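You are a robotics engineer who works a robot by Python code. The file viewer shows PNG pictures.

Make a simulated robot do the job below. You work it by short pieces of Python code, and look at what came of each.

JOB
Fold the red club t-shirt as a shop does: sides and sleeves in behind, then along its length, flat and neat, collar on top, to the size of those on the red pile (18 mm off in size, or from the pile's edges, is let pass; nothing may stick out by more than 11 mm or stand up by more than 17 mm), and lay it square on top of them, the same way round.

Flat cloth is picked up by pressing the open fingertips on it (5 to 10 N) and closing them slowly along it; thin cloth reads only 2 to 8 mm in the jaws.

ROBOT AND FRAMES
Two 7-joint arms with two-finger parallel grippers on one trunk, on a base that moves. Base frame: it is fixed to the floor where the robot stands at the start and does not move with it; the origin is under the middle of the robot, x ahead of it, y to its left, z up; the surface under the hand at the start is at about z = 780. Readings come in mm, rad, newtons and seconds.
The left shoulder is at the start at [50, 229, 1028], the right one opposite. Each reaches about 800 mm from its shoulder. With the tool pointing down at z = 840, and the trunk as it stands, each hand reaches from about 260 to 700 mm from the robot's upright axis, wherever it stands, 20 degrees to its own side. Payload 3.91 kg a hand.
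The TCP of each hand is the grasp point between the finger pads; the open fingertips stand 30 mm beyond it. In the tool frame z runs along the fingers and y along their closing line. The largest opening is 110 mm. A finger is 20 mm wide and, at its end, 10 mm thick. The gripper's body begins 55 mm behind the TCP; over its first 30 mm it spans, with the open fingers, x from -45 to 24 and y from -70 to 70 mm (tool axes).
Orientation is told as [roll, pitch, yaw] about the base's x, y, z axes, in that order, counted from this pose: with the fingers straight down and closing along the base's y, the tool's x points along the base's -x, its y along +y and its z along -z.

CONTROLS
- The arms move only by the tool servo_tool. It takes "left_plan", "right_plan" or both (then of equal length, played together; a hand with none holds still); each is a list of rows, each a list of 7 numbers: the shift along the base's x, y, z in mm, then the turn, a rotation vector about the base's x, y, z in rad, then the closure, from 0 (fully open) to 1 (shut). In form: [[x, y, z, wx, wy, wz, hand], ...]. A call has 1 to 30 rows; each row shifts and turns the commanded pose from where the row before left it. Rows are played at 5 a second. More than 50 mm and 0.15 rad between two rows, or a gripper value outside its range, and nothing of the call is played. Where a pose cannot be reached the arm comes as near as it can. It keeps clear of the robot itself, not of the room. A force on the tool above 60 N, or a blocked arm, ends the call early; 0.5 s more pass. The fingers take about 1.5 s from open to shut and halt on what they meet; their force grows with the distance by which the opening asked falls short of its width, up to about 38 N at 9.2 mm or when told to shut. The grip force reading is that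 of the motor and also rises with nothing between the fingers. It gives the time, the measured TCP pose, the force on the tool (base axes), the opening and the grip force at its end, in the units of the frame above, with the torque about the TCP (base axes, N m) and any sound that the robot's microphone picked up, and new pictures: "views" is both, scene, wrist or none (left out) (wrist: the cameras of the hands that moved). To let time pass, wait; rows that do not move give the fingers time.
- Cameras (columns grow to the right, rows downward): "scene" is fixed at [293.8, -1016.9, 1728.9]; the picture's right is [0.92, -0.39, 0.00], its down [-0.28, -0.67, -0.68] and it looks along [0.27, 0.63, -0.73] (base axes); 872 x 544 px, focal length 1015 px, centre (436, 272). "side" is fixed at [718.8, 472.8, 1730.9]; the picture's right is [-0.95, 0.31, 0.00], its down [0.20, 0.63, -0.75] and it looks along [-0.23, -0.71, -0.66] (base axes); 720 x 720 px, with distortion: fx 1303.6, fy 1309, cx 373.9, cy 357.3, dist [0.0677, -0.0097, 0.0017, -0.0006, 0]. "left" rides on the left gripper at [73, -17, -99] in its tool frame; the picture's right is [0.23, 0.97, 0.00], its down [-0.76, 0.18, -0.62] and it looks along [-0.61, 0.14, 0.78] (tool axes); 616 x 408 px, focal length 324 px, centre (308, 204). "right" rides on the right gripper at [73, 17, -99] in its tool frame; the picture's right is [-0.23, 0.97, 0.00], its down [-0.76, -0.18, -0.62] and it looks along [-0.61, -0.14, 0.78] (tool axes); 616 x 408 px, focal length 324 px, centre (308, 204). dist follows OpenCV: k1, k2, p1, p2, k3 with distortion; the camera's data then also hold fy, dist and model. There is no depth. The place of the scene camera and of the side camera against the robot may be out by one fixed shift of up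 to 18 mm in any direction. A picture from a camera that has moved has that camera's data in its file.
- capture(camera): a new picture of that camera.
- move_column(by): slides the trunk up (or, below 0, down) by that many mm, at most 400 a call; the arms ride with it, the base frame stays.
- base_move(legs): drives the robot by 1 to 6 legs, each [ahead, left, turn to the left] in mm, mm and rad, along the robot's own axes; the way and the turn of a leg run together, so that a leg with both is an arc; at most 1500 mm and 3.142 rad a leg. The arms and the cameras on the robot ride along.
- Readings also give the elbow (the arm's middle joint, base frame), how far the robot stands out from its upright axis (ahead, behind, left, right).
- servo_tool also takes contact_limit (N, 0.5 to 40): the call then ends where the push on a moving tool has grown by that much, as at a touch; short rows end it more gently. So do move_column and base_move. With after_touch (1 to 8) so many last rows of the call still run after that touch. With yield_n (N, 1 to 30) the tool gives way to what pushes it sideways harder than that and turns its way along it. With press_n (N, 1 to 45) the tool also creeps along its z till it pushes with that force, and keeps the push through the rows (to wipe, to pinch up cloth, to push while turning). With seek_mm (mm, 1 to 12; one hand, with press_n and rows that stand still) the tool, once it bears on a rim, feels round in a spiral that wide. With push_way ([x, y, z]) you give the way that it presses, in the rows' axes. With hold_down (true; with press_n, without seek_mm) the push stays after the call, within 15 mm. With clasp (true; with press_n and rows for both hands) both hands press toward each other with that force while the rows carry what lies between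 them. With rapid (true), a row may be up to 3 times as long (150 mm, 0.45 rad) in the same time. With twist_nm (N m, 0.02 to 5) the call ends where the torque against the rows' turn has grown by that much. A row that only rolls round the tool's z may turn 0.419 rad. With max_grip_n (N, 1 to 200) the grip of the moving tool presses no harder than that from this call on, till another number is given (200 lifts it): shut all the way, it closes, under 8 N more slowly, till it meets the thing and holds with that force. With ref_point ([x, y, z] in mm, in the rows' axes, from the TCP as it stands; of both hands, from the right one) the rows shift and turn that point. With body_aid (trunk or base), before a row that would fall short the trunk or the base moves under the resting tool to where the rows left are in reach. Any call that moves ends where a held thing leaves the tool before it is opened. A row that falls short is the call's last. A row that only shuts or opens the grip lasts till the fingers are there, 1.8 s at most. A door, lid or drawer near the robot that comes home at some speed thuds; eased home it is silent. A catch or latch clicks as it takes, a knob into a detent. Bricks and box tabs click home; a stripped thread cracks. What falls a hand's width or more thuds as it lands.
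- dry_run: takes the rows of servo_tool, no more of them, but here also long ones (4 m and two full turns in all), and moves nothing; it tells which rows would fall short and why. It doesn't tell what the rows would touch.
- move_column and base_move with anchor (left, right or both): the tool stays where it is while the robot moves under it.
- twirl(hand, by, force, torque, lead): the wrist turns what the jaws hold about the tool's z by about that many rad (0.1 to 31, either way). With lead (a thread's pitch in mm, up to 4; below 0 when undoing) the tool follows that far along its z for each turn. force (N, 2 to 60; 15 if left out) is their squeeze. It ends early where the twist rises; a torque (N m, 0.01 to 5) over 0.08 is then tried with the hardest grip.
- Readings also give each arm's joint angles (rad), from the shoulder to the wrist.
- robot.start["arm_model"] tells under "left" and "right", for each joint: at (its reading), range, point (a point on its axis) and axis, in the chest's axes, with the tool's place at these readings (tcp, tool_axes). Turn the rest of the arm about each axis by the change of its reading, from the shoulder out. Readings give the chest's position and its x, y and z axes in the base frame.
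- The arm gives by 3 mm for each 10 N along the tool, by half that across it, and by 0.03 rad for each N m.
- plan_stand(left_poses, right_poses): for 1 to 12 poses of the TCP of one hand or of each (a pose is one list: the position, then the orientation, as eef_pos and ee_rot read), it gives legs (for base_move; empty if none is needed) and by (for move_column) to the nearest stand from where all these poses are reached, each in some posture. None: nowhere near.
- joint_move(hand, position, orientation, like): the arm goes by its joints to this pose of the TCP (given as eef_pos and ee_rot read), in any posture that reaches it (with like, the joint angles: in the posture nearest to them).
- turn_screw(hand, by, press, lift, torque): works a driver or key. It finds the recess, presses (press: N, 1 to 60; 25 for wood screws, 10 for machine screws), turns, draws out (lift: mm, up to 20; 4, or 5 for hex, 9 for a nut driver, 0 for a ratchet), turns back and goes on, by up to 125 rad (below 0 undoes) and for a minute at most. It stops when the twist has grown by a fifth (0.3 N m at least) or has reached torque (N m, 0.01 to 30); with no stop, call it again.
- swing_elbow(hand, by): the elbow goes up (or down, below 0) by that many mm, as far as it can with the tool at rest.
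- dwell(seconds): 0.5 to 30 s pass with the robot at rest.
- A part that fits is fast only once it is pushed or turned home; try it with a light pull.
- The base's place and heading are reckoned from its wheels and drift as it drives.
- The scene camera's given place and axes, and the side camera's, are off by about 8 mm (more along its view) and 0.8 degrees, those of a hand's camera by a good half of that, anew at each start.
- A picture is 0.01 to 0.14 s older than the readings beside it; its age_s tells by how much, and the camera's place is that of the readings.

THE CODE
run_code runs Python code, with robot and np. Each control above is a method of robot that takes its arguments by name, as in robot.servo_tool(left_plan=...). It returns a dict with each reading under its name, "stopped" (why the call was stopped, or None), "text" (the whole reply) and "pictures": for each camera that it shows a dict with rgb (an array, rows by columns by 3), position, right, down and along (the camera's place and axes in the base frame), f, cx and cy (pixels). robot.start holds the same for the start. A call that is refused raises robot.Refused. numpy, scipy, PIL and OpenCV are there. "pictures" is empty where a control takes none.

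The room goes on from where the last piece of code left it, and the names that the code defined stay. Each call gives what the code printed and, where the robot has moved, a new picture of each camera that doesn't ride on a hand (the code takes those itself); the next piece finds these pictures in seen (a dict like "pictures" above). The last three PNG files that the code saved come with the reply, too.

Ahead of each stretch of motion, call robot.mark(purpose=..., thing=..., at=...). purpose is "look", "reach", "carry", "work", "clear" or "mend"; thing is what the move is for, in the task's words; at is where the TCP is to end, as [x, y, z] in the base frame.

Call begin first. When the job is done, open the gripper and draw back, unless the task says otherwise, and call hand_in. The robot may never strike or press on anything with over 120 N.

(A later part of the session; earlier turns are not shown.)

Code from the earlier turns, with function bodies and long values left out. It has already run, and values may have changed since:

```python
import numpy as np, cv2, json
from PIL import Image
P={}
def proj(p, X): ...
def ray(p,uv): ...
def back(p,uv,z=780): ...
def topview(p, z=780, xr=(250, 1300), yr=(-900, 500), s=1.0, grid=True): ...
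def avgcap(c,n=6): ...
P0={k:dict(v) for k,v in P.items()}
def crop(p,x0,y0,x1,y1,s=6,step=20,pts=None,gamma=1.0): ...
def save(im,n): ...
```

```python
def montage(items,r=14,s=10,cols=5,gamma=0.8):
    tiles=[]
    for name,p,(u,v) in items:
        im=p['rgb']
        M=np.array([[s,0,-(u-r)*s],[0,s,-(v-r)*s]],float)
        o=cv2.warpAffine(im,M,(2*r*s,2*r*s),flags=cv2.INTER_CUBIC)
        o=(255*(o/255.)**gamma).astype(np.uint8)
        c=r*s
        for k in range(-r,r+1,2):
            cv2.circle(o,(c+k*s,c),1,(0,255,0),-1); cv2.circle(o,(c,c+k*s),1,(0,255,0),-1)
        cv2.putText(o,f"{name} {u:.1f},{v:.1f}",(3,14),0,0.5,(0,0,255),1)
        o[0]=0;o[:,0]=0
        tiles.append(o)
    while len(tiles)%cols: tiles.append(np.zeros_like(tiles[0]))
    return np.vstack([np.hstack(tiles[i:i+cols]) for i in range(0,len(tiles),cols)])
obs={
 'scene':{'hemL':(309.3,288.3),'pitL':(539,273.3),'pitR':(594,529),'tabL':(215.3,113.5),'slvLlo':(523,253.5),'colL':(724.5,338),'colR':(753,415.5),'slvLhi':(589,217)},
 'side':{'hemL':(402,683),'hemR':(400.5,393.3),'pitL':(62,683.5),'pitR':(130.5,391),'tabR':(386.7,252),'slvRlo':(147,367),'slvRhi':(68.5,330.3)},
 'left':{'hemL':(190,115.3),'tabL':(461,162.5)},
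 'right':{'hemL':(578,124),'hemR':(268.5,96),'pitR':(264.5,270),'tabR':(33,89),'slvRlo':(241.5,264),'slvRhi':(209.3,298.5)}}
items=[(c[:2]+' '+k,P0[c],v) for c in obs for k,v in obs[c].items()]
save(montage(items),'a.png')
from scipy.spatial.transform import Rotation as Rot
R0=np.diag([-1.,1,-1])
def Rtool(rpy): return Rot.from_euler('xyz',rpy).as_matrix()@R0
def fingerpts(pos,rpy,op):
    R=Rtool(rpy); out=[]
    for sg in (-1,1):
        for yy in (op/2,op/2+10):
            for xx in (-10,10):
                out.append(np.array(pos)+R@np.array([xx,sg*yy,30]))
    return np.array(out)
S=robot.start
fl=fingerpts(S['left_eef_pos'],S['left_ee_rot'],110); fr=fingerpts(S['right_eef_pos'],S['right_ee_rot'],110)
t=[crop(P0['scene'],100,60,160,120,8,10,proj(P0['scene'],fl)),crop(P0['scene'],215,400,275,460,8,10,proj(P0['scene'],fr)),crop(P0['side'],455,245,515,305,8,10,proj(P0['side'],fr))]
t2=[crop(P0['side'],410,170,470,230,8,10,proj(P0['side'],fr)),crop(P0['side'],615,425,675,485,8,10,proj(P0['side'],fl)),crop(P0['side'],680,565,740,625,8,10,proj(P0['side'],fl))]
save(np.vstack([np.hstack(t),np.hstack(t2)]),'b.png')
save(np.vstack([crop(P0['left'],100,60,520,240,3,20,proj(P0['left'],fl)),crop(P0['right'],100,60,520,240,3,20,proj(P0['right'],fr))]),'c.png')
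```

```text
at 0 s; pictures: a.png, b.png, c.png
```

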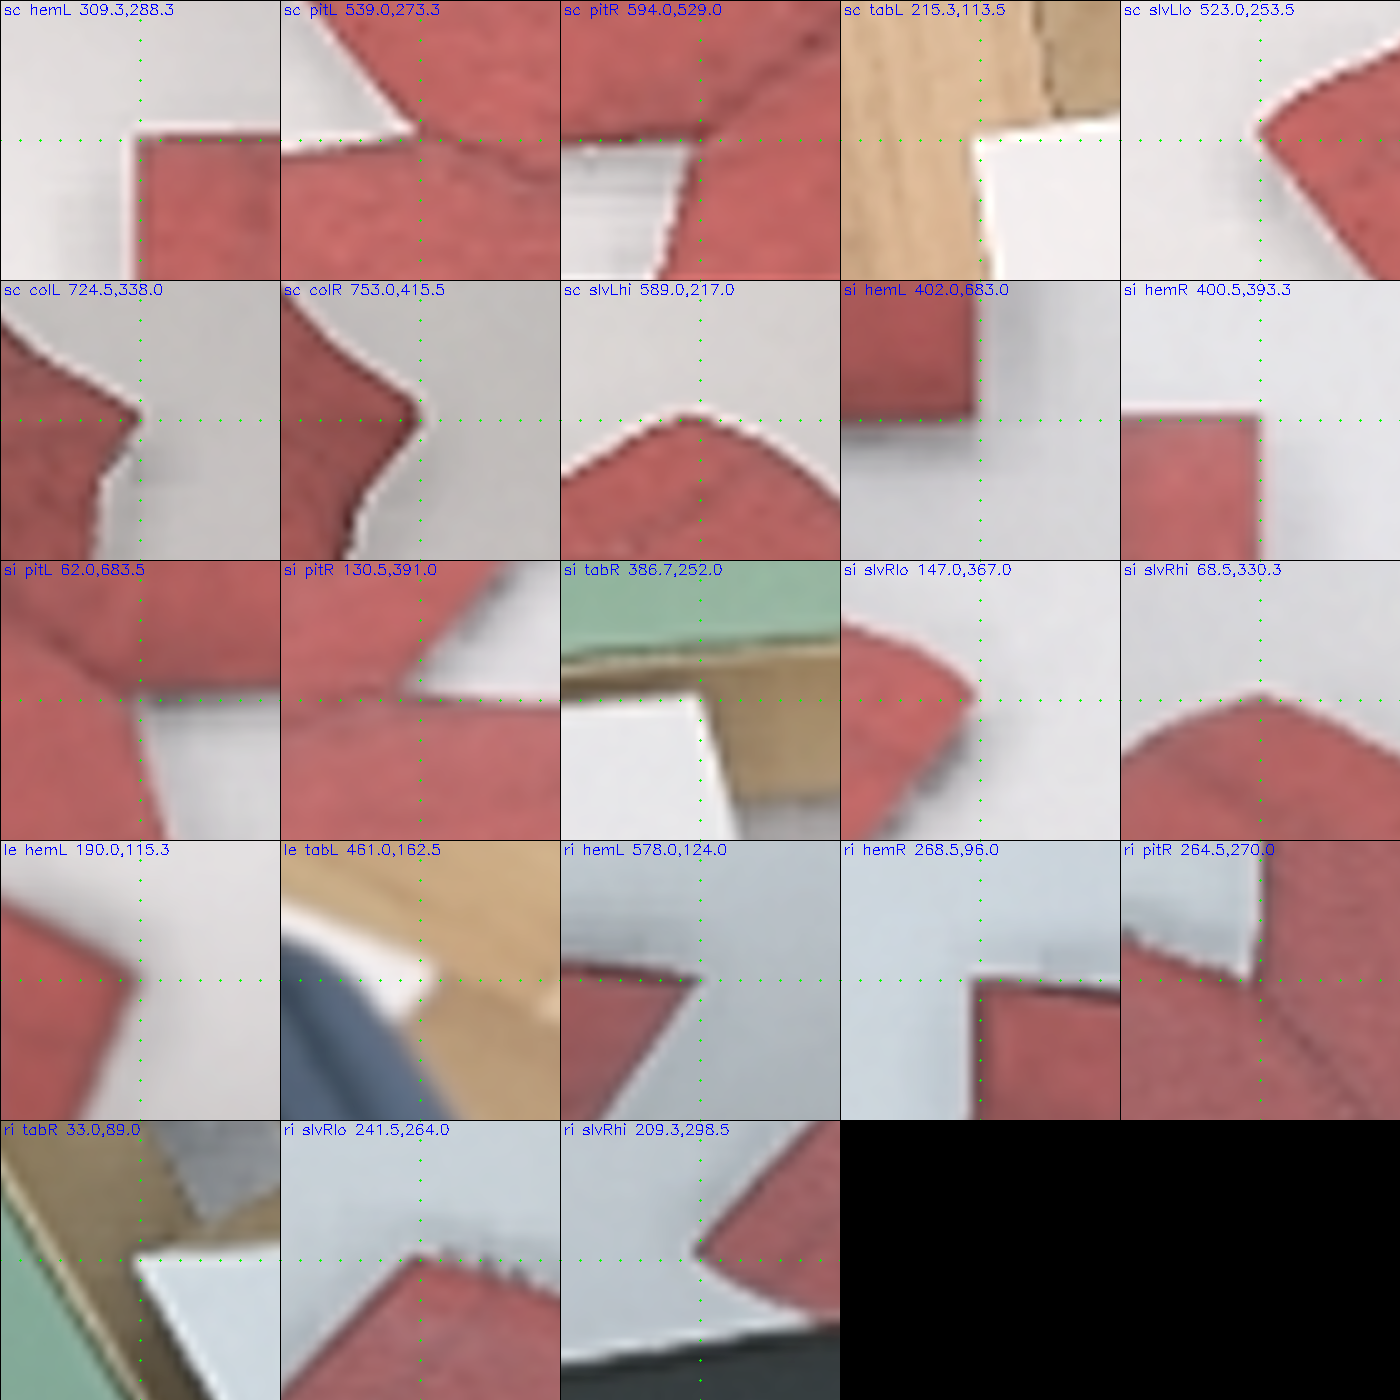

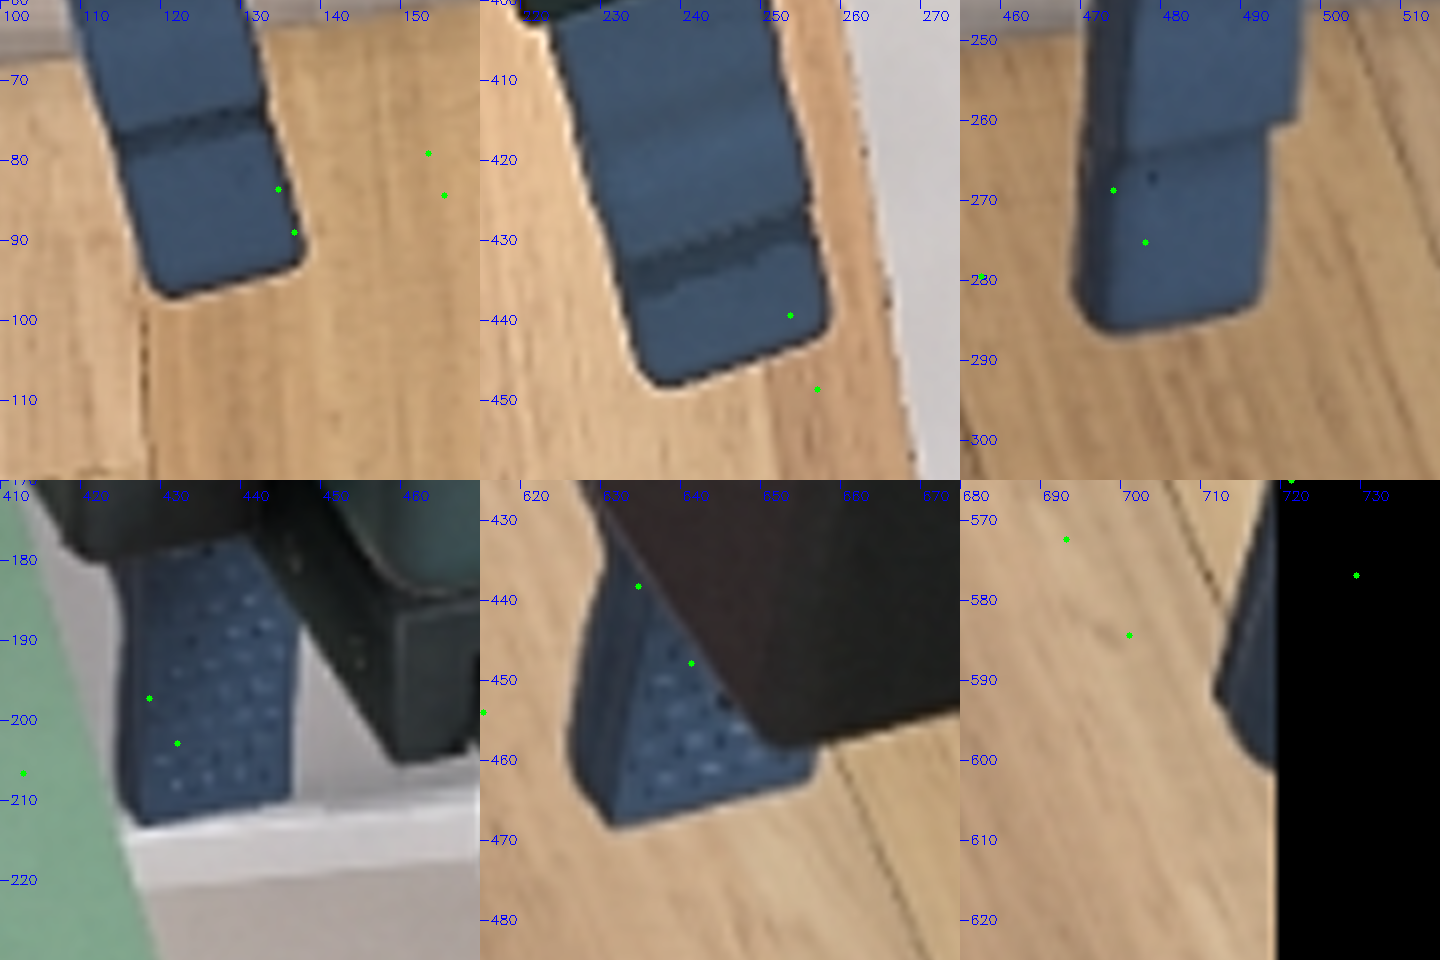

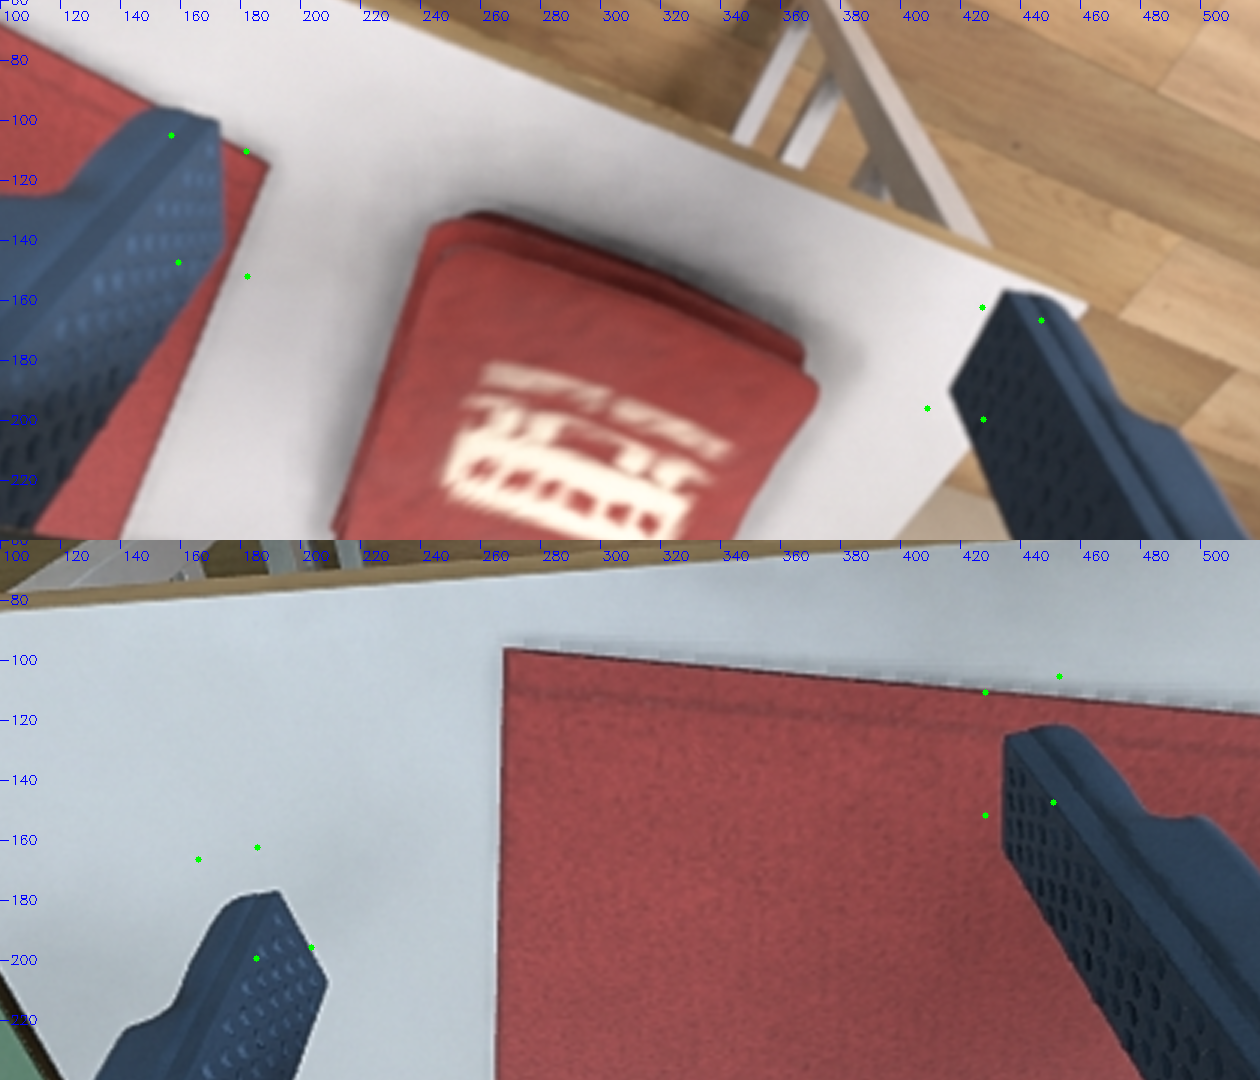

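```python
from scipy.optimize import least_squares
obs={
 'scene':{'hemL':(308.8,287.6),'pitL':(539,272.6),'pitR':(593.5,528.6),'tabL':(214.6,112.8),'slvLlo':(522.6,252.7),'colL':(724.9,337.6),'colR':(753.3,415),'slvLhi':(588.5,216.4),
          'w1':(347.5,132),'w2':(348.5,140.7),'w3':(352.5,149.5),'w4':(352.5,158.5),'w5':(356,166.3),'w6':(358,175.7),'gap':(306,163.7)},
 'side':{'hemL':(401.8,682.7),'hemR':(400.5,392.6),'pitL':(61.2,682.8),'pitR':(128.5,390.3),'tabR':(386.6,251.2),'slvRlo':(146.8,366.5),'slvRhi':(68.5,329.7)},
 'left':{'hemL':(190.2,114.7),'tabL':(462.8,161.5),'w1':(316,234.5),'w2':(306,231.3),'w3':(293.5,227.2),'w4':(282.5,223),'w5':(272.5,220.3),'w6':(261.5,216.8),'gap':(303.5,194.5)},
 'right':{'hemL':(578.3,123.6),'hemR':(267.7,95.5),'pitR':(263.8,270.6),'tabR':(32.2,88.4),'slvRlo':(241.2,263.2),'slvRhi':(208.4,297.7)}}
fobs=[('left','left',(10,-55,30),(173.3,100)),('left','left',(-10,-55,30),(174.5,143)),('left','left',(10,55,30),(434.5,156.3)),('left','left',(-10,55,30),(416,190.3)),
('right','right',(10,-55,30),(193,176.3)),('right','right',(-10,-55,30),(209.5,207.3)),('right','right',(10,55,30),(434.5,124.7)),('right','right',(-10,55,30),(434,163)),
('scene','left',(0,-64.2,29.2),(129.3,95.3)),('scene','right',(0,-64.2,29.2),(247.7,445.8)),
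('side','right',(0,64.2,29.2),(483.3,285.7)),('side','right',(-10,-55,30),(427.3,213.6)),('side','right',(10,-55,30),(446.6,210)),('side','left',(-10,-55,30),(631.3,468.8)),('side','left',(10,-55,30),(656.8,462.5))]
names=sorted({k for c in obs for k in obs[c]})
cams=['scene','side','left','right']
def corr(p,dt,dr):
    q=dict(p); R=Rot.from_rotvec(dr).as_matrix()
    q['position']=p['position']+dt
    for k in('right','down','along'): q[k]=R@p[k]
    return q
def unpack(x):
    C={c:corr(P0[c],x[6*i:6*i+3],x[6*i+3:6*i+6]/1000) for i,c in enumerate(cams)}
    H={'left':x[24:27],'right':x[27:30]}
    for h in H: C[h]['position']=C[h]['position']+H[h]
    return C,H,x[30],x[31:34],{n:x[34+3*i:37+3*i] for i,n in enumerate(names)}
def res(x):
    C,H,zt,fs,X=unpack(x); r=[]
    for c in obs:
        for k,uv in obs[c].items():
            r+=list((proj(C[c],X[k])-uv)/(1.5 if k.startswith('slv') or k.startswith('pit') else 0.6))
    for c,h,pt,uv in fobs:
        pt=np.array(pt,float); pt[1]+=np.sign(pt[1])*fs[0]; pt[0]*=1+fs[1]/10; pt[2]+=fs[2]
        W=np.array(S[h+'_eef_pos'])+H[h]+Rtool(S[h+'_ee_rot'])@pt
        r+=list((proj(C[c],W)-uv)/1.0)
    for i,c in enumerate(cams):
        r+=list(x[6*i:6*i+3]/(9 if i<2 else 3)); r+=list(x[6*i+3:6*i+6]/(9 if i<2 else 7))
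    r+=list(x[24:30]/2.2); r.append((zt-780)/6); r+=list(fs/np.array([1,1,1.]))
    for n in names:
        if n.startswith('tab'): r.append((X[n][2]-zt)/0.2)
        elif n[0] in 'hpsc': r.append((X[n][2]-zt-3.5)/1.2)
    return np.array(r)
x0=np.zeros(34+3*len(names)); x0[30]=780
for i,n in enumerate(names):
    c=[c for c in obs if n in obs[c]][0]; x0[34+3*i:37+3*i]=back(P0[c],obs[c][n],840 if n[0] in 'wg' else 782)
sol=least_squares(res,x0)
C,H,zt,fs,X=unpack(sol.x)
np.set_printoptions(precision=1,suppress=True,linewidth=160)
print(sol.cost, len(sol.fun)); print(sol.x[:24].reshape(4,6)); print(H,zt,fs)
for n in names: print(n,X[n])
print(sol.fun)
CAL={c:(sol.x[6*i:6*i+3].copy(),sol.x[6*i+3:6*i+6]/1000) for i,c in enumerate(cams)}
```

```text
19.79030658643699 150
[[13.  -9.9 -0.3  7.9 -1.1 -4.7]
 [ 2.6 -7.8  7.9  1.3 -0.9  8.4]
 [ 5.3  2.7 -3.  -8.2 -2.  -3.8]
 [-6.6 -3.1 -0.  13.7  0.8 -2.8]]
{'left': array([-1.1, -0.7, -2.4]), 'right': array([0.1, 1.7, 2.4])} 776.759150378678 [ 1.  -0.3 -0.3]
colL [ 937.2 -437.9  780.3]
colR [ 901.4 -546.7  780.3]
gap [557.6  12.7 831.7]
hemL [ 498.9 -161.1  780.1]
hemR [ 384.4 -509.   780. ]
pitL [ 779.  -251.4  780.1]
pitR [ 663.8 -601.3  780.4]
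slvLhi [ 889.5 -184.9  780.3]
slvLlo [ 776.4 -211.6  780.3]
slvRhi [ 711.3 -721.7  780.4]
slvRlo [ 638.  -632.7  780.4]
tabL [481.6 244.2 776.8]
tabR [ 319.9 -758.4  776.8]
w1 [630.1  49.5 834.9]
w2 [625.6  32.  834.8]
w3 [623.7  11.8 834. ]
w4 [617.3  -6.8 835.1]
w5 [616.5 -22.6 833.9]
w6 [613.1 -40.2 833.1]
[-0.1  1.1 -0.5 -0.1 -0.2  0.2 -0.1 -0.5 -0.  -0.  -0.  -0.   0.  -0.   0.  -0.  -0.2  0.5  0.2 -0.4 -0.3  0.6 -0.   0.1 -0.1  0.1  0.3 -0.5  0.5 -0.8  0.4
  0.1  0.3 -0.  -0.3 -0.2 -0.4 -0.2 -0.2  0.1 -0.1  0.1 -0.2 -0.  -0.2  0.6 -0.3 -0.2  0.1  0.6 -0.1 -0.5  0.1  0.7  0.   0.1  0.   0.1 -0.1 -0.6 -0.2 -1.
  0.5  0.5 -0.   0.3  0.3 -0.4 -0.  -0.2 -0.1 -0.2 -0.  -0.4  0.2 -0.2  0.3 -0.1  0.   0.  -0.2  0.6 -0.3  0.3  0.1  0.2 -0.3 -0.3 -0.  -0.6 -0.3  0.   0.6
 -0.2 -0.  -0.1  0.5  0.1 -0.   0.1 -0.1 -0.3 -0.4  0.1  1.4 -1.1 -0.   0.9 -0.1 -0.5  0.3 -0.9  0.9  0.1 -0.1  0.9  1.8  0.9 -1.  -1.2 -0.3 -0.5 -2.2 -1.
 -0.   2.   0.1 -0.4 -0.5 -0.3 -1.1  0.1  0.8  1.1 -0.5  1.  -0.3 -0.3  0.   0.  -0.1 -0.2 -0.2  0.1  0.   0.   0.1  0.1 -0.   0. ]
at 0 s; pictures: none, as the robot has not moved
```

```python
def fix(c,p):
    q=dict(p)
    if c in('scene','side'):
        for k in('position','right','down','along'): q[k]=C[c][k]
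    return q
def frameview(p,o,th,ur,vr,z,s=2.0,step=50,grid=True,gamma=1.0):
    # up=+u, left=+v
    eu=np.array([np.cos(th),np.sin(th)]); ev=np.array([-np.sin(th),np.cos(th)])
    us=np.arange(ur[1],ur[0],-1/s); vs=np.arange(vr[1],vr[0],-1/s)
    V,U=np.meshgrid(vs,us)
    XY=np.asarray(o)[:2]+U[...,None]*eu+V[...,None]*ev
    uv=proj(p,np.concatenate([XY,np.full(U.shape+(1,),z)],-1)).astype(np.float32)
    im=cv2.remap(p['rgb'],uv[...,0],uv[...,1],cv2.INTER_CUBIC)
    if gamma!=1: im=(255*(im/255.)**gamma).astype(np.uint8)
    if grid:
        g=im.copy()
        for x in range(int(np.ceil(ur[0]/step))*step,ur[1],step):
            r=int((ur[1]-x)*s); cv2.line(g,(0,r),(im.shape[1],r),(0,220,255),1)
        for y in range(int(np.ceil(vr[0]/step))*step,vr[1],step):
            c=int((vr[1]-y)*s); cv2.line(g,(c,0),(c,im.shape[0]),(0,220,255),1)
        im=cv2.addWeighted(im,0.6,g,0.4,0)
        for x in range(int(np.ceil(ur[0]/step))*step,ur[1],step):
            r=int((ur[1]-x)*s); cv2.putText(im,str(x),(2,r-2),0,0.45,(0,0,255),1)
        for y in range(int(np.ceil(vr[0]/step))*step,vr[1],step):
            c=int((vr[1]-y)*s); cv2.putText(im,str(y),(c+2,12),0,0.45,(0,0,255),1)
    return im
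SO=(X['hemL']+X['hemR'])[:2]/2; d=(X['colL']+X['colR'])[:2]/2-SO; STH=np.arctan2(d[1],d[0])
EU=np.array([np.cos(STH),np.sin(STH),0]); EV=np.array([-np.sin(STH),np.cos(STH),0]); EZ=np.array([0,0,1.])
def W(u,v,z=0): return np.array([SO[0],SO[1],0])+u*EU+v*EV+z*EZ
def UV(Xw): d=np.asarray(Xw)-W(0,0); return np.array([d@EU,d@EV,d[2]])
print(SO,np.degrees(STH))
for n in names: print(n,UV(X[n]))
a=frameview(C['scene'],SO,STH,(-100,600),(-330,330),780); b=frameview(C['side'],SO,STH,(-100,600),(-330,330),780)
m=a.sum(-1)<200
a[m]=np.maximum(a[m],b[m]); save(a,'a.png')
PTH=np.radians(-10); PO=np.array([590,5.])
save(np.hstack([frameview(C[c],PO,PTH,(-160,170),(-140,140),830,2.6,20) for c in('scene','left')]),'b.png')
save(np.hstack([frameview(C[c],PO,PTH,(-160,170),(-140,140),779,2.6,20) for c in('scene','left')]),'c.png')
```

```text
[ 441.6 -335.1] -18.216400070264804
colL [502.8  57.3 780.3]
colR [502.9 -57.3 780.3]
gap [  1.4 366.5 831.7]
hemL [ -0.  183.1 780.1]
hemR [   0.  -183.1  780. ]
pitL [294.2 184.9 780.1]
pitR [ 294.2 -183.4  780.4]
slvLhi [378.4 282.7 780.3]
slvLlo [279.4 221.9 780.3]
slvRhi [ 377.  -282.9  780.4]
slvRlo [ 279.5 -221.3  780.4]
tabL [-143.1  562.8  776.8]
tabR [  16.7 -440.2  776.8]
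w1 [ 58.7 424.2 834.9]
w2 [ 60.  406.2 834.8]
w3 [ 64.5 386.4 834. ]
w4 [ 64.2 366.7 835.1]
w5 [ 68.4 351.5 833.9]
w6 [ 70.7 333.7 833.1]
at 0 s; pictures: a.png, b.png, c.png
```

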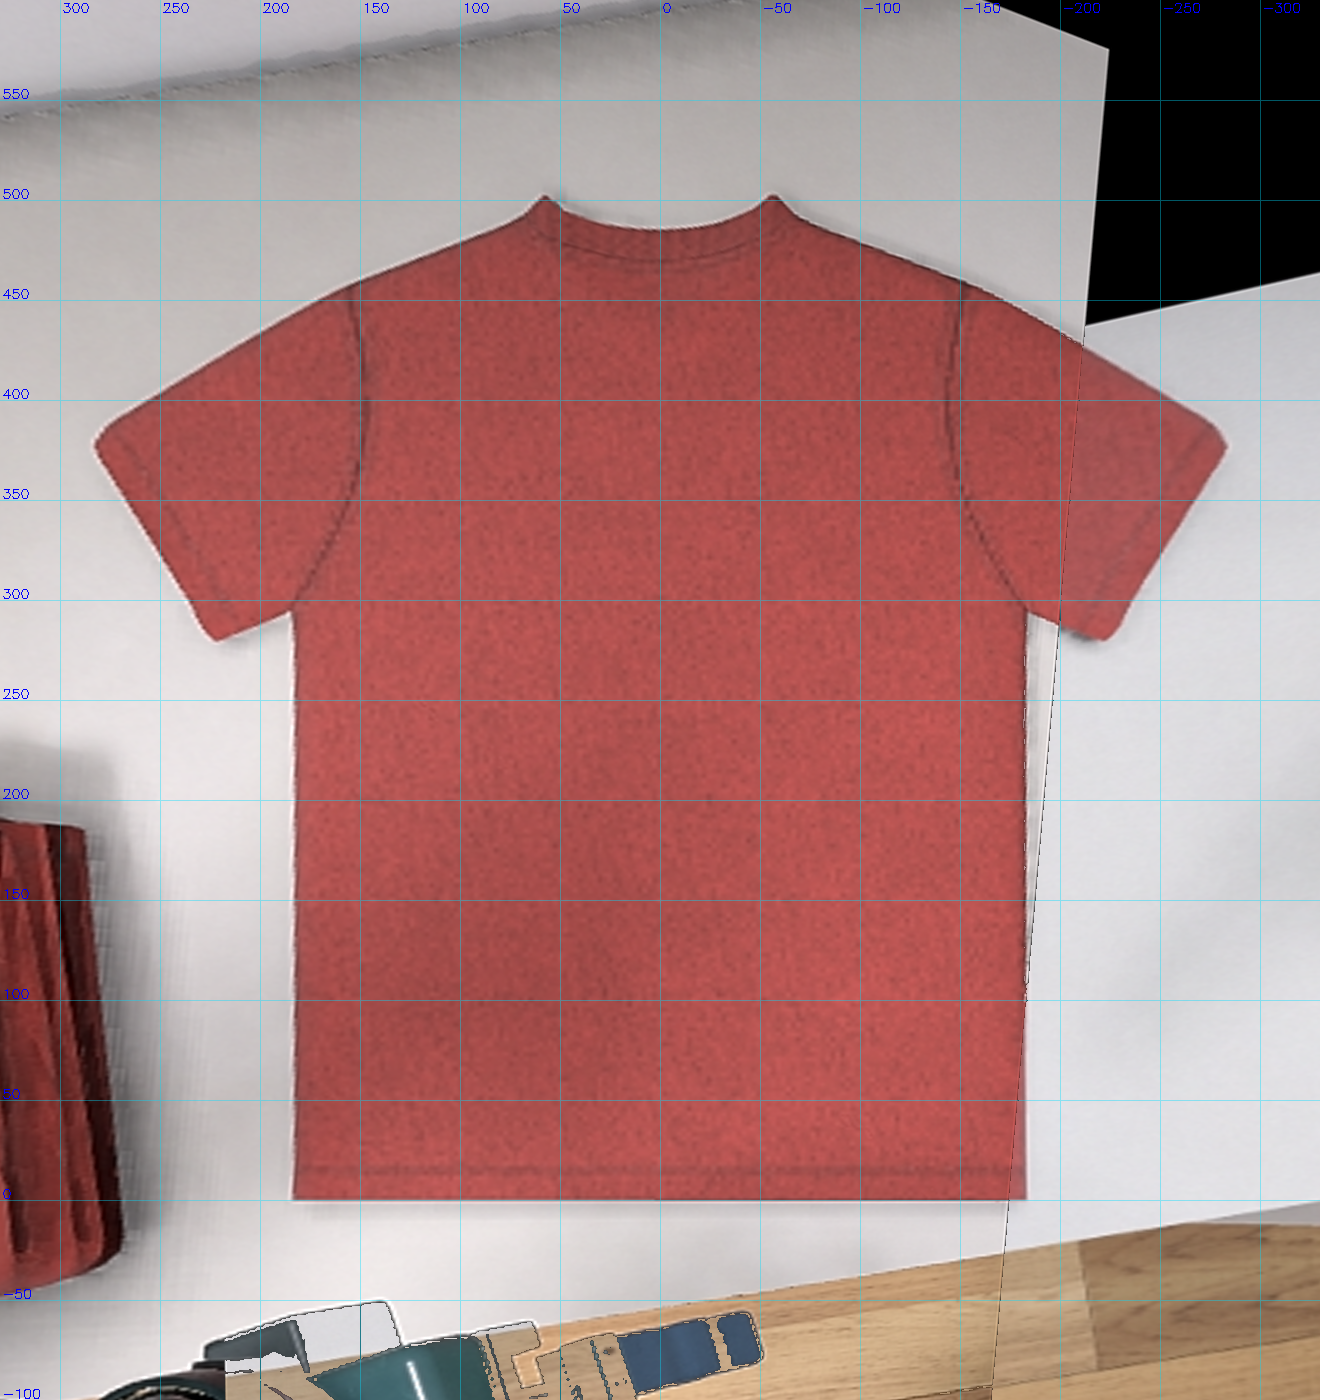

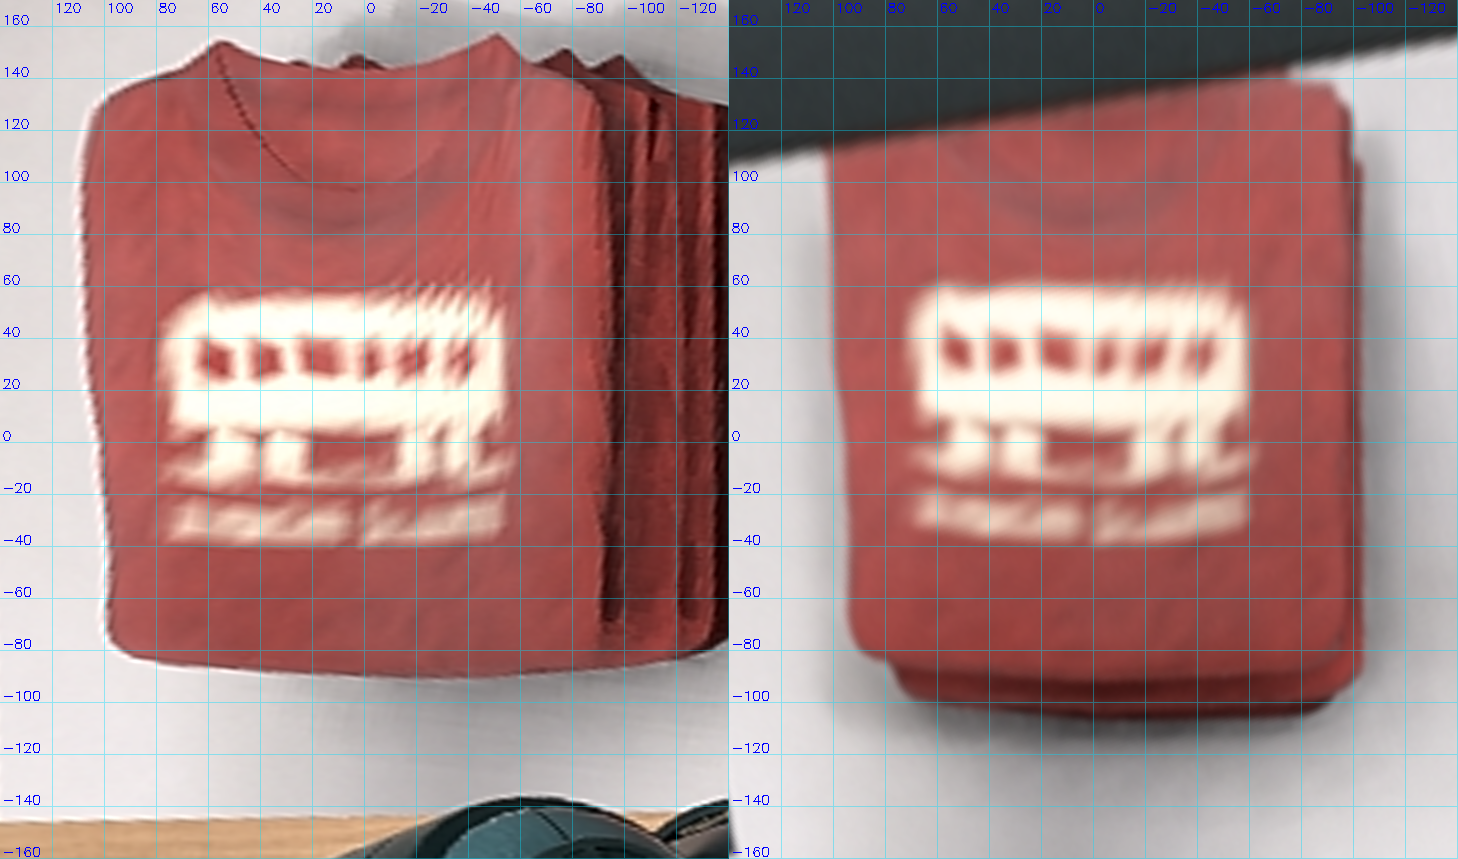

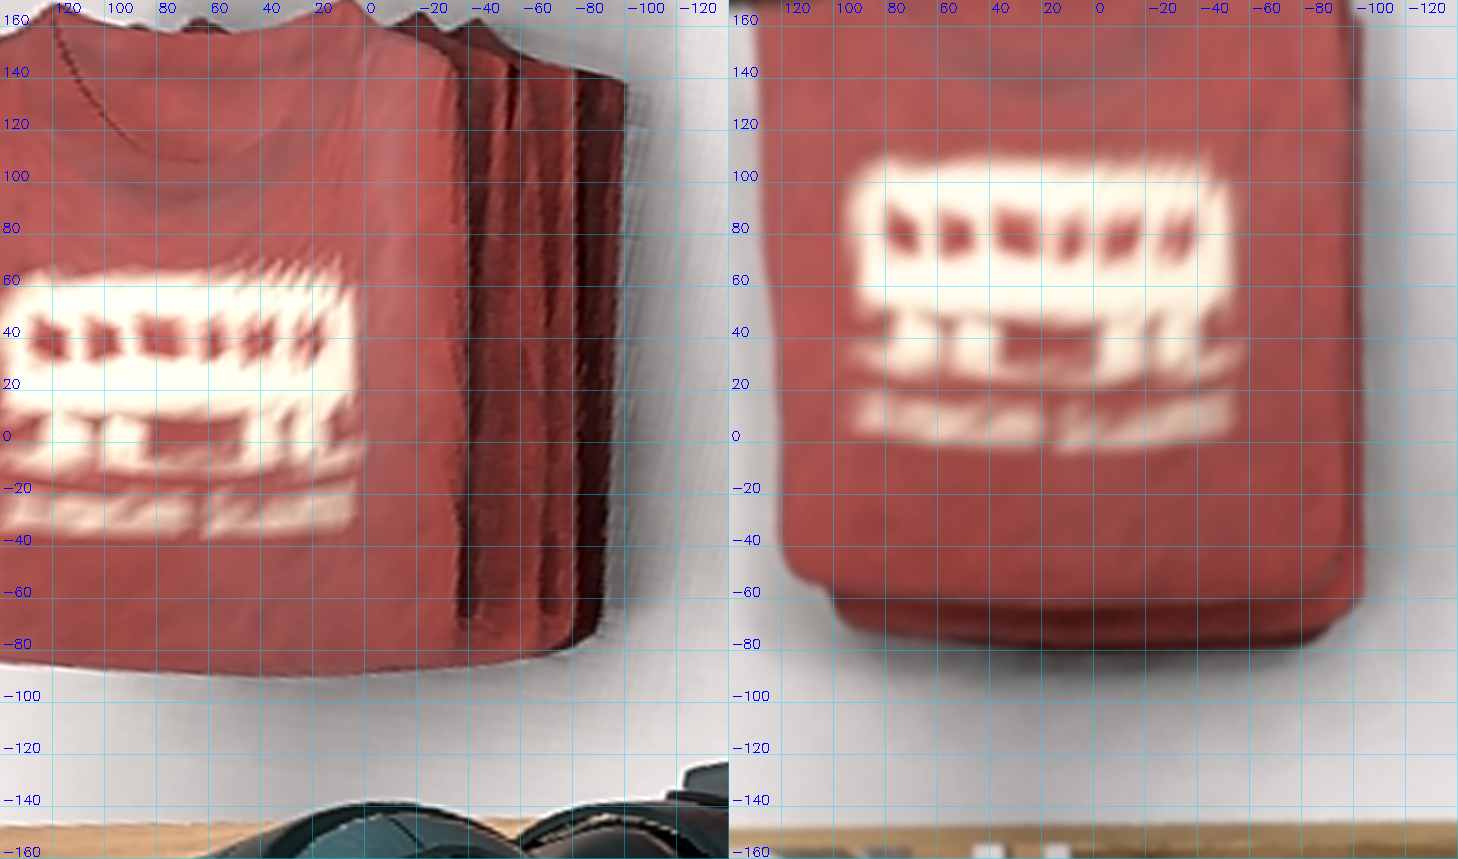

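```python
save(crop(P0['right'],0,0,616,130,2.5,40,gamma=0.6),'a.png')
save(crop(P0['left'],280,0,500,180,5,20,gamma=0.7),'b.png')
save(crop(P0['scene'],0,240,220,544,4,20,gamma=0.6),'c.png')
TTH=np.radians(-9.16); TU=np.array([np.cos(TTH),np.sin(TTH),0]); TV=np.array([-np.sin(TTH),np.cos(TTH),0]); TO=(X['tabL']+X['tabR'])/2; TO[2]=0
def TT(Xw): d=np.asarray(Xw)-TO; return np.array([d@TU,d@TV,d[2]])
print('left foot',TT(back(C['left'],(368,45),0)))
print('right foot',TT(back(C['right'],(214,10),0)),TT(back(C['right'],(188,0),0)),TT(back(C['right'],(548,0),0)))
print('robot',TT([0,0,0]),'shirt hem',TT(W(0,0)),'pile',TT([620,0,0]))
```

```text
left foot [ 25.  481.4   0. ]
right foot [  27.8 -485.4    0. ] [  -2.5 -556.3    0. ] [ 66.3 520.1   0. ]
robot [-436.6  190.     0. ] shirt hem [ 52.8 -70.5   0. ] pile [175.5 288.7   0. ]
at 0 s; pictures: a.png, b.png, c.png
```

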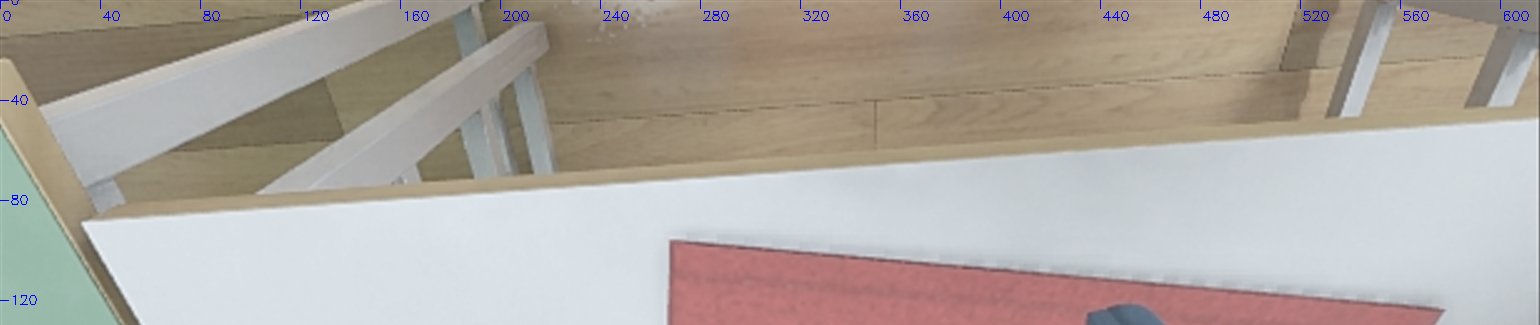

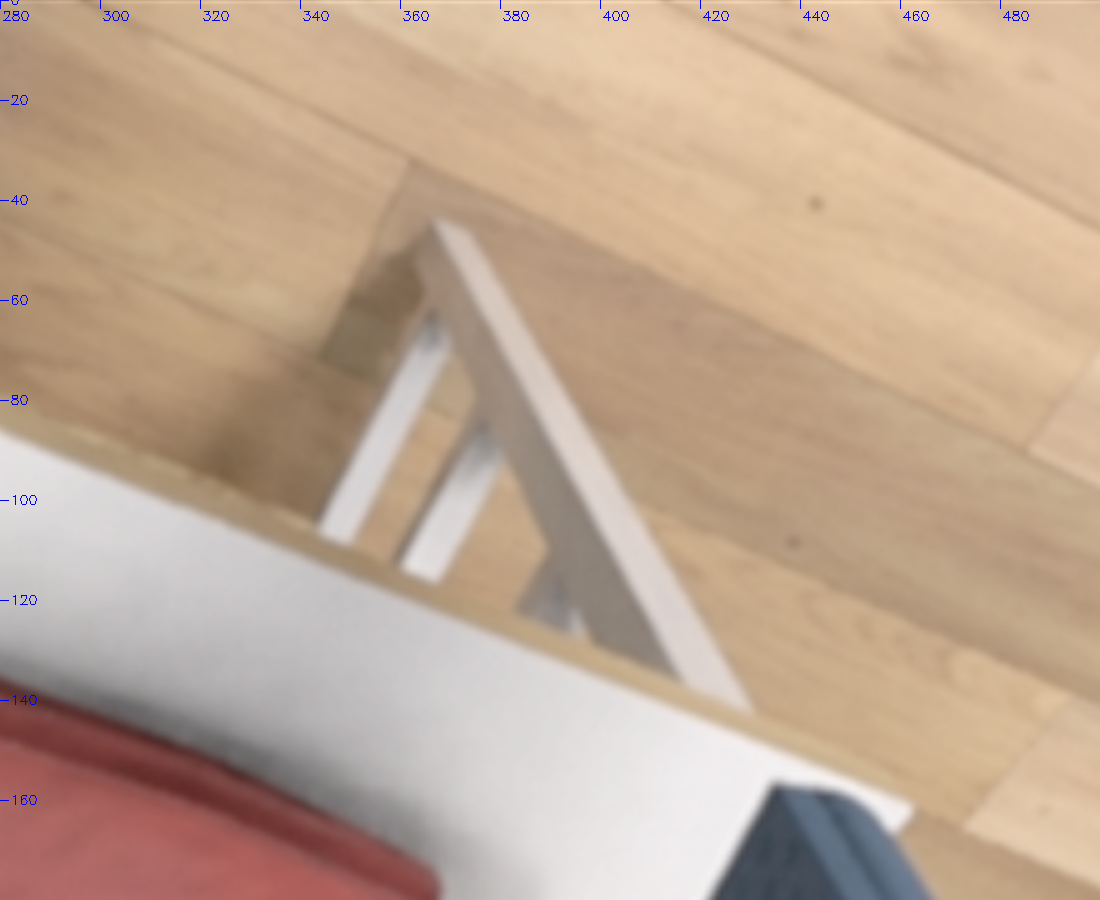

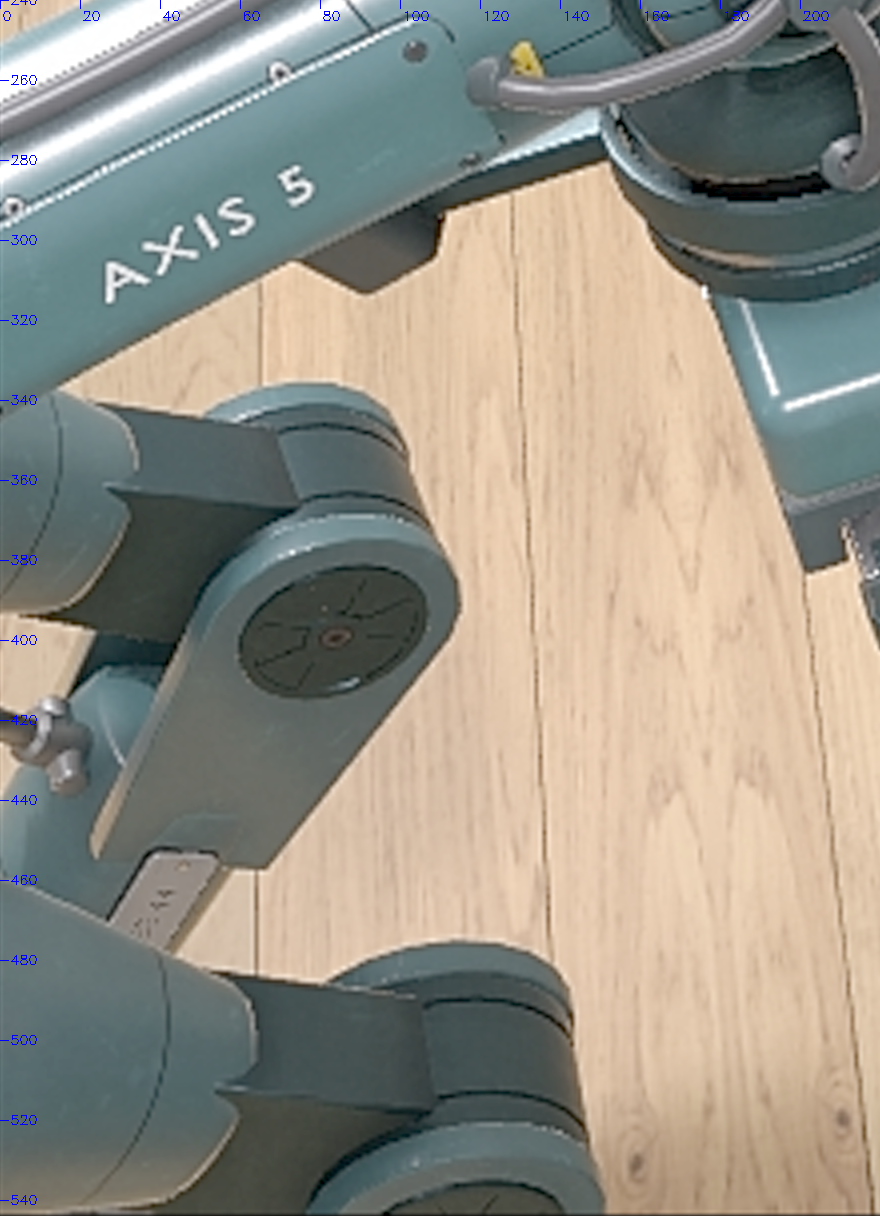

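```python
AM=robot.start['arm_model']
def fk(h,q):
    m=AM[h]; R=np.eye(3); t=np.zeros(3); pts=[]
    for i in range(7):
        a=np.array(m['axis'][i]); a=a/np.linalg.norm(a); p=np.array(m['point'][i])
        pts.append(R@p+t)
        Ri=Rot.from_rotvec(a*(q[i]-m['at'][i])).as_matrix()
        t=R@(p-Ri@p)+t; R=R@Ri
    T=np.array(m['tool_axes']).T
    U_,_,Vt=np.linalg.svd(T); T=U_@Vt
    return R@np.array(m['tcp'])+t,R@T,np.array(pts)
for h in('left','right'):
    q=np.array(AM[h]['at']); 
    for e in (0.035,0.3,0.5,0.8,1.5,2.5):
        q[3]=e; p,R,pts=fk(h,q); print(h,e,np.linalg.norm(pts[5]-pts[1]).round(),end='; ')
    print()
def rz(a): return Rot.from_rotvec([0,0,a]).as_matrix()
def rax(ax,a): ax=np.asarray(ax,float); return Rot.from_rotvec(ax/np.linalg.norm(ax)*a).as_matrix()
def rpy(R): return Rot.from_matrix(R@R0.T).as_euler('xyz')
D=np.radians
def rows_from(p0,Ra,poses):
    rows=[];p=np.array(p0,float);R=Ra
    for (pp,RR,g) in poses:
        rows.append([*map(float,pp-p),*map(float,Rot.from_matrix(RR@R.T).as_rotvec()),float(g)]); p=pp;R=RR
    return rows
ST=dict(S)
def cur(h): return np.array(ST[h+'_eef_pos'],float),Rtool(ST[h+'_ee_rot'])
def virt(poses,stand):
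    # express world poses as if the robot stood at `stand` (x,y,heading), for a dry run from the real stand
    bx,by,bh=ST['robot x, y, heading']; Q=rz(bh-stand[2])
    return [(Q@(p-np.array([stand[0],stand[1],0]))+np.array([bx,by,0]),Q@R,g) for p,R,g in poses]
def dry(L=None,Rr=None,stand=None,show=True):
    kw={}
    for h,ps in(('left',L),('right',Rr)):
        if ps is None: continue
        if stand is not None: ps=virt(ps,stand)
        kw[h+'_plan']=rows_from(*cur(h),ps)
    r=robot.dry_run(**kw)
    if show: print(r['text'])
    return r
def stand_uv(u,v,dh): p=W(u,v); return (p[0],p[1],STH+D(dh))
def toolR(yaw=0,fwd=0,side=0):
    # yaw about z from the shirt's heading; fwd: fingers point away from robot; side: fingers point to +v
    return rax(EU,D(side))@rax(EV,-D(fwd))@rz(STH+D(yaw))@R0
def tip(u,v,z,R,g=0.6): return (W(u,v,z)-30*R[:,2],R,g)
print(toolR(0,30,0)[:,2]@EU, toolR(0,0,30)[:,2]@EV)
L=[tip(372,262,900,toolR(0,15)),tip(372,262,777,toolR(0,15)),tip(372,100,930,toolR(0,20,20)),tip(372,-50,800,toolR(0,25,35))]
Rr=[tip(20,165,900,toolR(0,0)),tip(20,165,777,toolR(0,0)),tip(20,100,840,toolR(0,0,20)),tip(20,40,800,toolR(0,0,35))]
r=dry(L,Rr,stand_uv(-240,-60,-10)); print(r.keys())
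print(robot.plan_stand(left_poses=[[*p,*rpy(R)] for p,R,g in L[1:]],right_poses=[[*p,*rpy(R)] for p,R,g in Rr[1:]]))
```

```text
left 0.035 611.0; left 0.3 609.0; left 0.5 601.0; left 0.8 578.0; left 1.5 474.0; left 2.5 230.0; 
right 0.035 611.0; right 0.3 609.0; right 0.5 601.0; right 0.8 577.0; right 1.5 474.0; right 2.5 231.0; 
0.49999999999999994 0.5
right hand would fall short: row 1, 2, 3, 4 (row 1: joint 2 at its end (1 is at the shoulder); short by 361.0 mm and 0.087 rad; another posture of the arm reaches the last pose; with body_aid the robot looks for a place from which the rows are in reach)
dict_keys(['stopped', 'text', 'right hand would fall short', 'pictures'])
{'stopped': None, 'text': 'legs: None\nby: None', 'legs': None, 'by': None, 'pictures': {}}
at 0 s; pictures: scene, side
```

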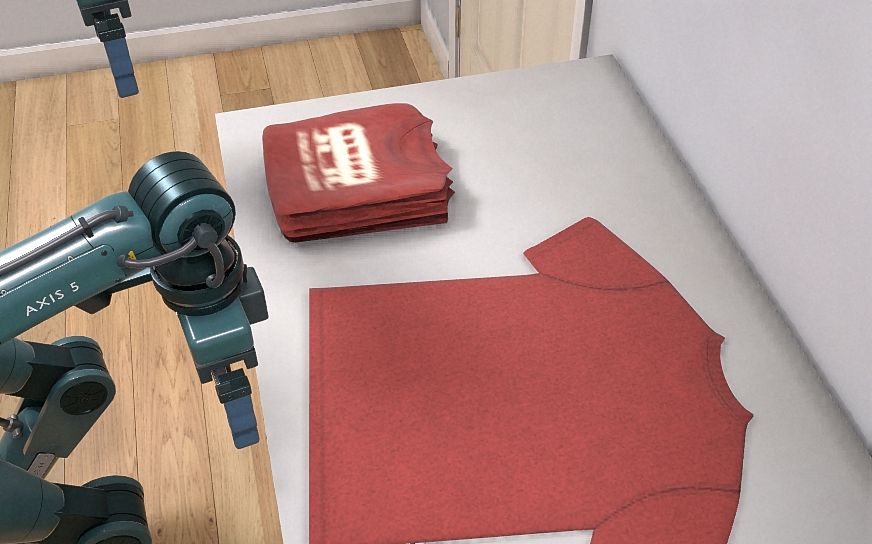

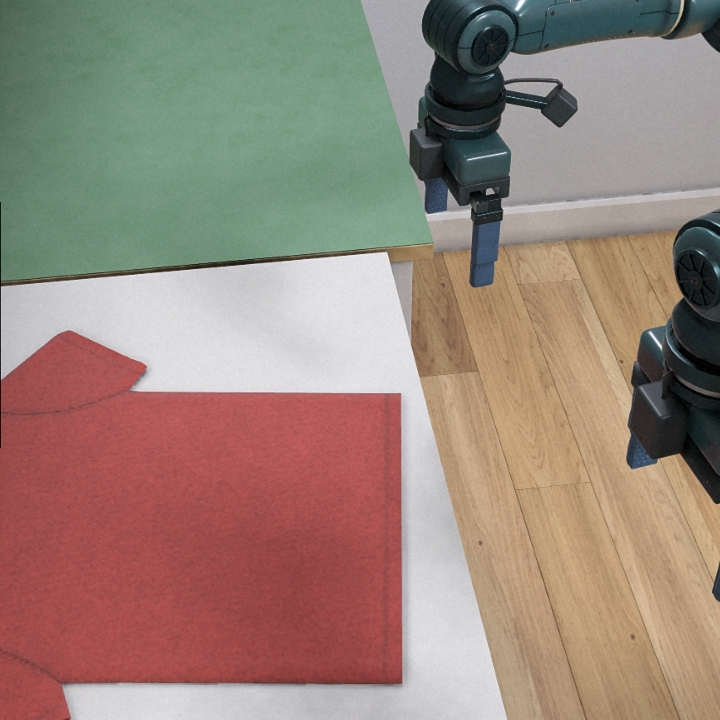

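```python
import itertools,time
def margin(h,p,R,stand,chz=1028):
    Q=rz(-stand[2]); o=np.array([stand[0],stand[1],chz])
    tz=Q@R[:,2]; w=Q@(p-o)-190*tz
    sg=1 if h=='left' else -1
    s=np.array([50,sg*229,0.]); d=w-s; Ld=np.linalg.norm(d); n=d/Ld
    m0=min(600-Ld,Ld-240)
    Lc=min(Ld,609)
    a=(310.7**2-300.7**2+Lc**2)/(2*Lc); rr=np.sqrt(max(310.7**2-a*a,0))
    e1=np.cross(n,[0,0,1.]); e1/=np.linalg.norm(e1); e2=np.cross(e1,n)
    ph=np.linspace(0,2*np.pi,72,endpoint=False)
    E=s+a*n+rr*(np.cos(ph)[:,None]*e1+np.sin(ph)[:,None]*e2)
    m1=sg*E[:,1]-(229-310.7*np.sin(0.36))
    m2=E[:,2]+chz-880
    f=(w-E); f/=np.linalg.norm(f,axis=1)[:,None]
    m3=(1.95-np.arccos(f@tz))*300
    m4=np.full(len(E),1e3)
    for t in(0,.33,.66,1):
        Pp=E+(w-E)*t; m4=np.minimum(m4,np.hypot(Pp[:,0],np.maximum(abs(Pp[:,1])-60,0))-215)
    return min(m0,np.max(np.minimum.reduce([m1,m2,m3,m4])))
def tabdist(stand): return -TT([stand[0],stand[1],0])[0]
def stand_d(dist,v,dh):
    u=-250
    for i in range(3): u+=(tabdist(stand_uv(u,v,dh))-dist)/0.987
    return stand_uv(u,v,dh),u
for sg in(1,-1):
  for far in('left','right'):
    near='right' if far=='left' else 'left'
    for dist in(170,200,230):
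      best=[]
      for v in range(-200,201,25):
        for dh in range(-40,41,10):
            st,u=stand_d(dist,v,dh)
            ms=[margin(far,*tip(370,sg*260,777,toolR(0,10))[:2],st),margin(far,*tip(370,-sg*45,795,toolR(0,25,sg*30))[:2],st),
                margin(near,*tip(20,sg*165,777,toolR(0,0))[:2],st),margin(near,*tip(20,sg*45,795,toolR(0,0,sg*30))[:2],st)]
            best.append((round(min(ms)),v,dh,round(u),np.round(ms)))
      best.sort(key=lambda b:-b[0]); print(sg,far,dist,best[:2])
```

```text
1 left 170 [(5, 100, -20, -242, array([149.,   5.,   7.,  63.])), (3, 50, -10, -234, array([122.,   3.,   3.,  35.]))]
1 left 200 [(-15, -25, 0, -252, array([ 62., -12., -15.,  55.])), (-16, 25, -10, -260, array([ 96.,   5., -16.,  69.]))]
1 left 230 [(-18, 25, -10, -290, array([ 65., -18., -15.,  96.])), (-19, 75, -20, -298, array([ 94., -17., -19., 124.]))]
1 right 170 [(-12, -75, 40, -214, array([  0.,  80., 105., -12.])), (-15, -25, 30, -222, array([ -6., 110.,  76., -15.]))]
1 right 200 [(-18, -75, 40, -244, array([-18., 109., 136., -12.])), (-27, -25, 30, -252, array([-27., 140., 106., -17.]))]
1 right 230 [(-38, -75, 40, -274, array([-38., 138., 158., -18.])), (-40, -50, 40, -278, array([-22., 138., 149., -40.]))]
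-1 left 170 [(-14, 75, -40, -238, array([-14., 103., 129., -11.])), (-15, 25, -30, -230, array([-12., 118.,  84., -15.]))]
-1 left 200 [(-32, -75, -10, -244, array([-32., 164.,  54., -21.])), (-32, -25, -20, -252, array([-32., 169.,  79., -19.]))]
-1 left 230 [(-39, -100, -10, -270, array([-38., 137.,  82., -39.])), (-40, -50, -20, -278, array([-35., 166., 105., -40.]))]
-1 right 170 [(0, -50, 10, -218, array([138.,  17.,  -0.,  21.])), (-6, -100, 20, -210, array([179.,  25.,  -6.,  33.]))]
-1 right 200 [(10, -150, 30, -232, array([172.,  12.,  10.,  86.])), (6, -200, 40, -224, array([141.,  16.,   6., 120.]))]
-1 right 230 [(-1, -200, 40, -254, array([171.,  -1.,  11., 150.])), (-7, -150, 30, -262, array([158.,  -7.,   8., 116.]))]
at 0 s; pictures: none, as the robot has not moved
```

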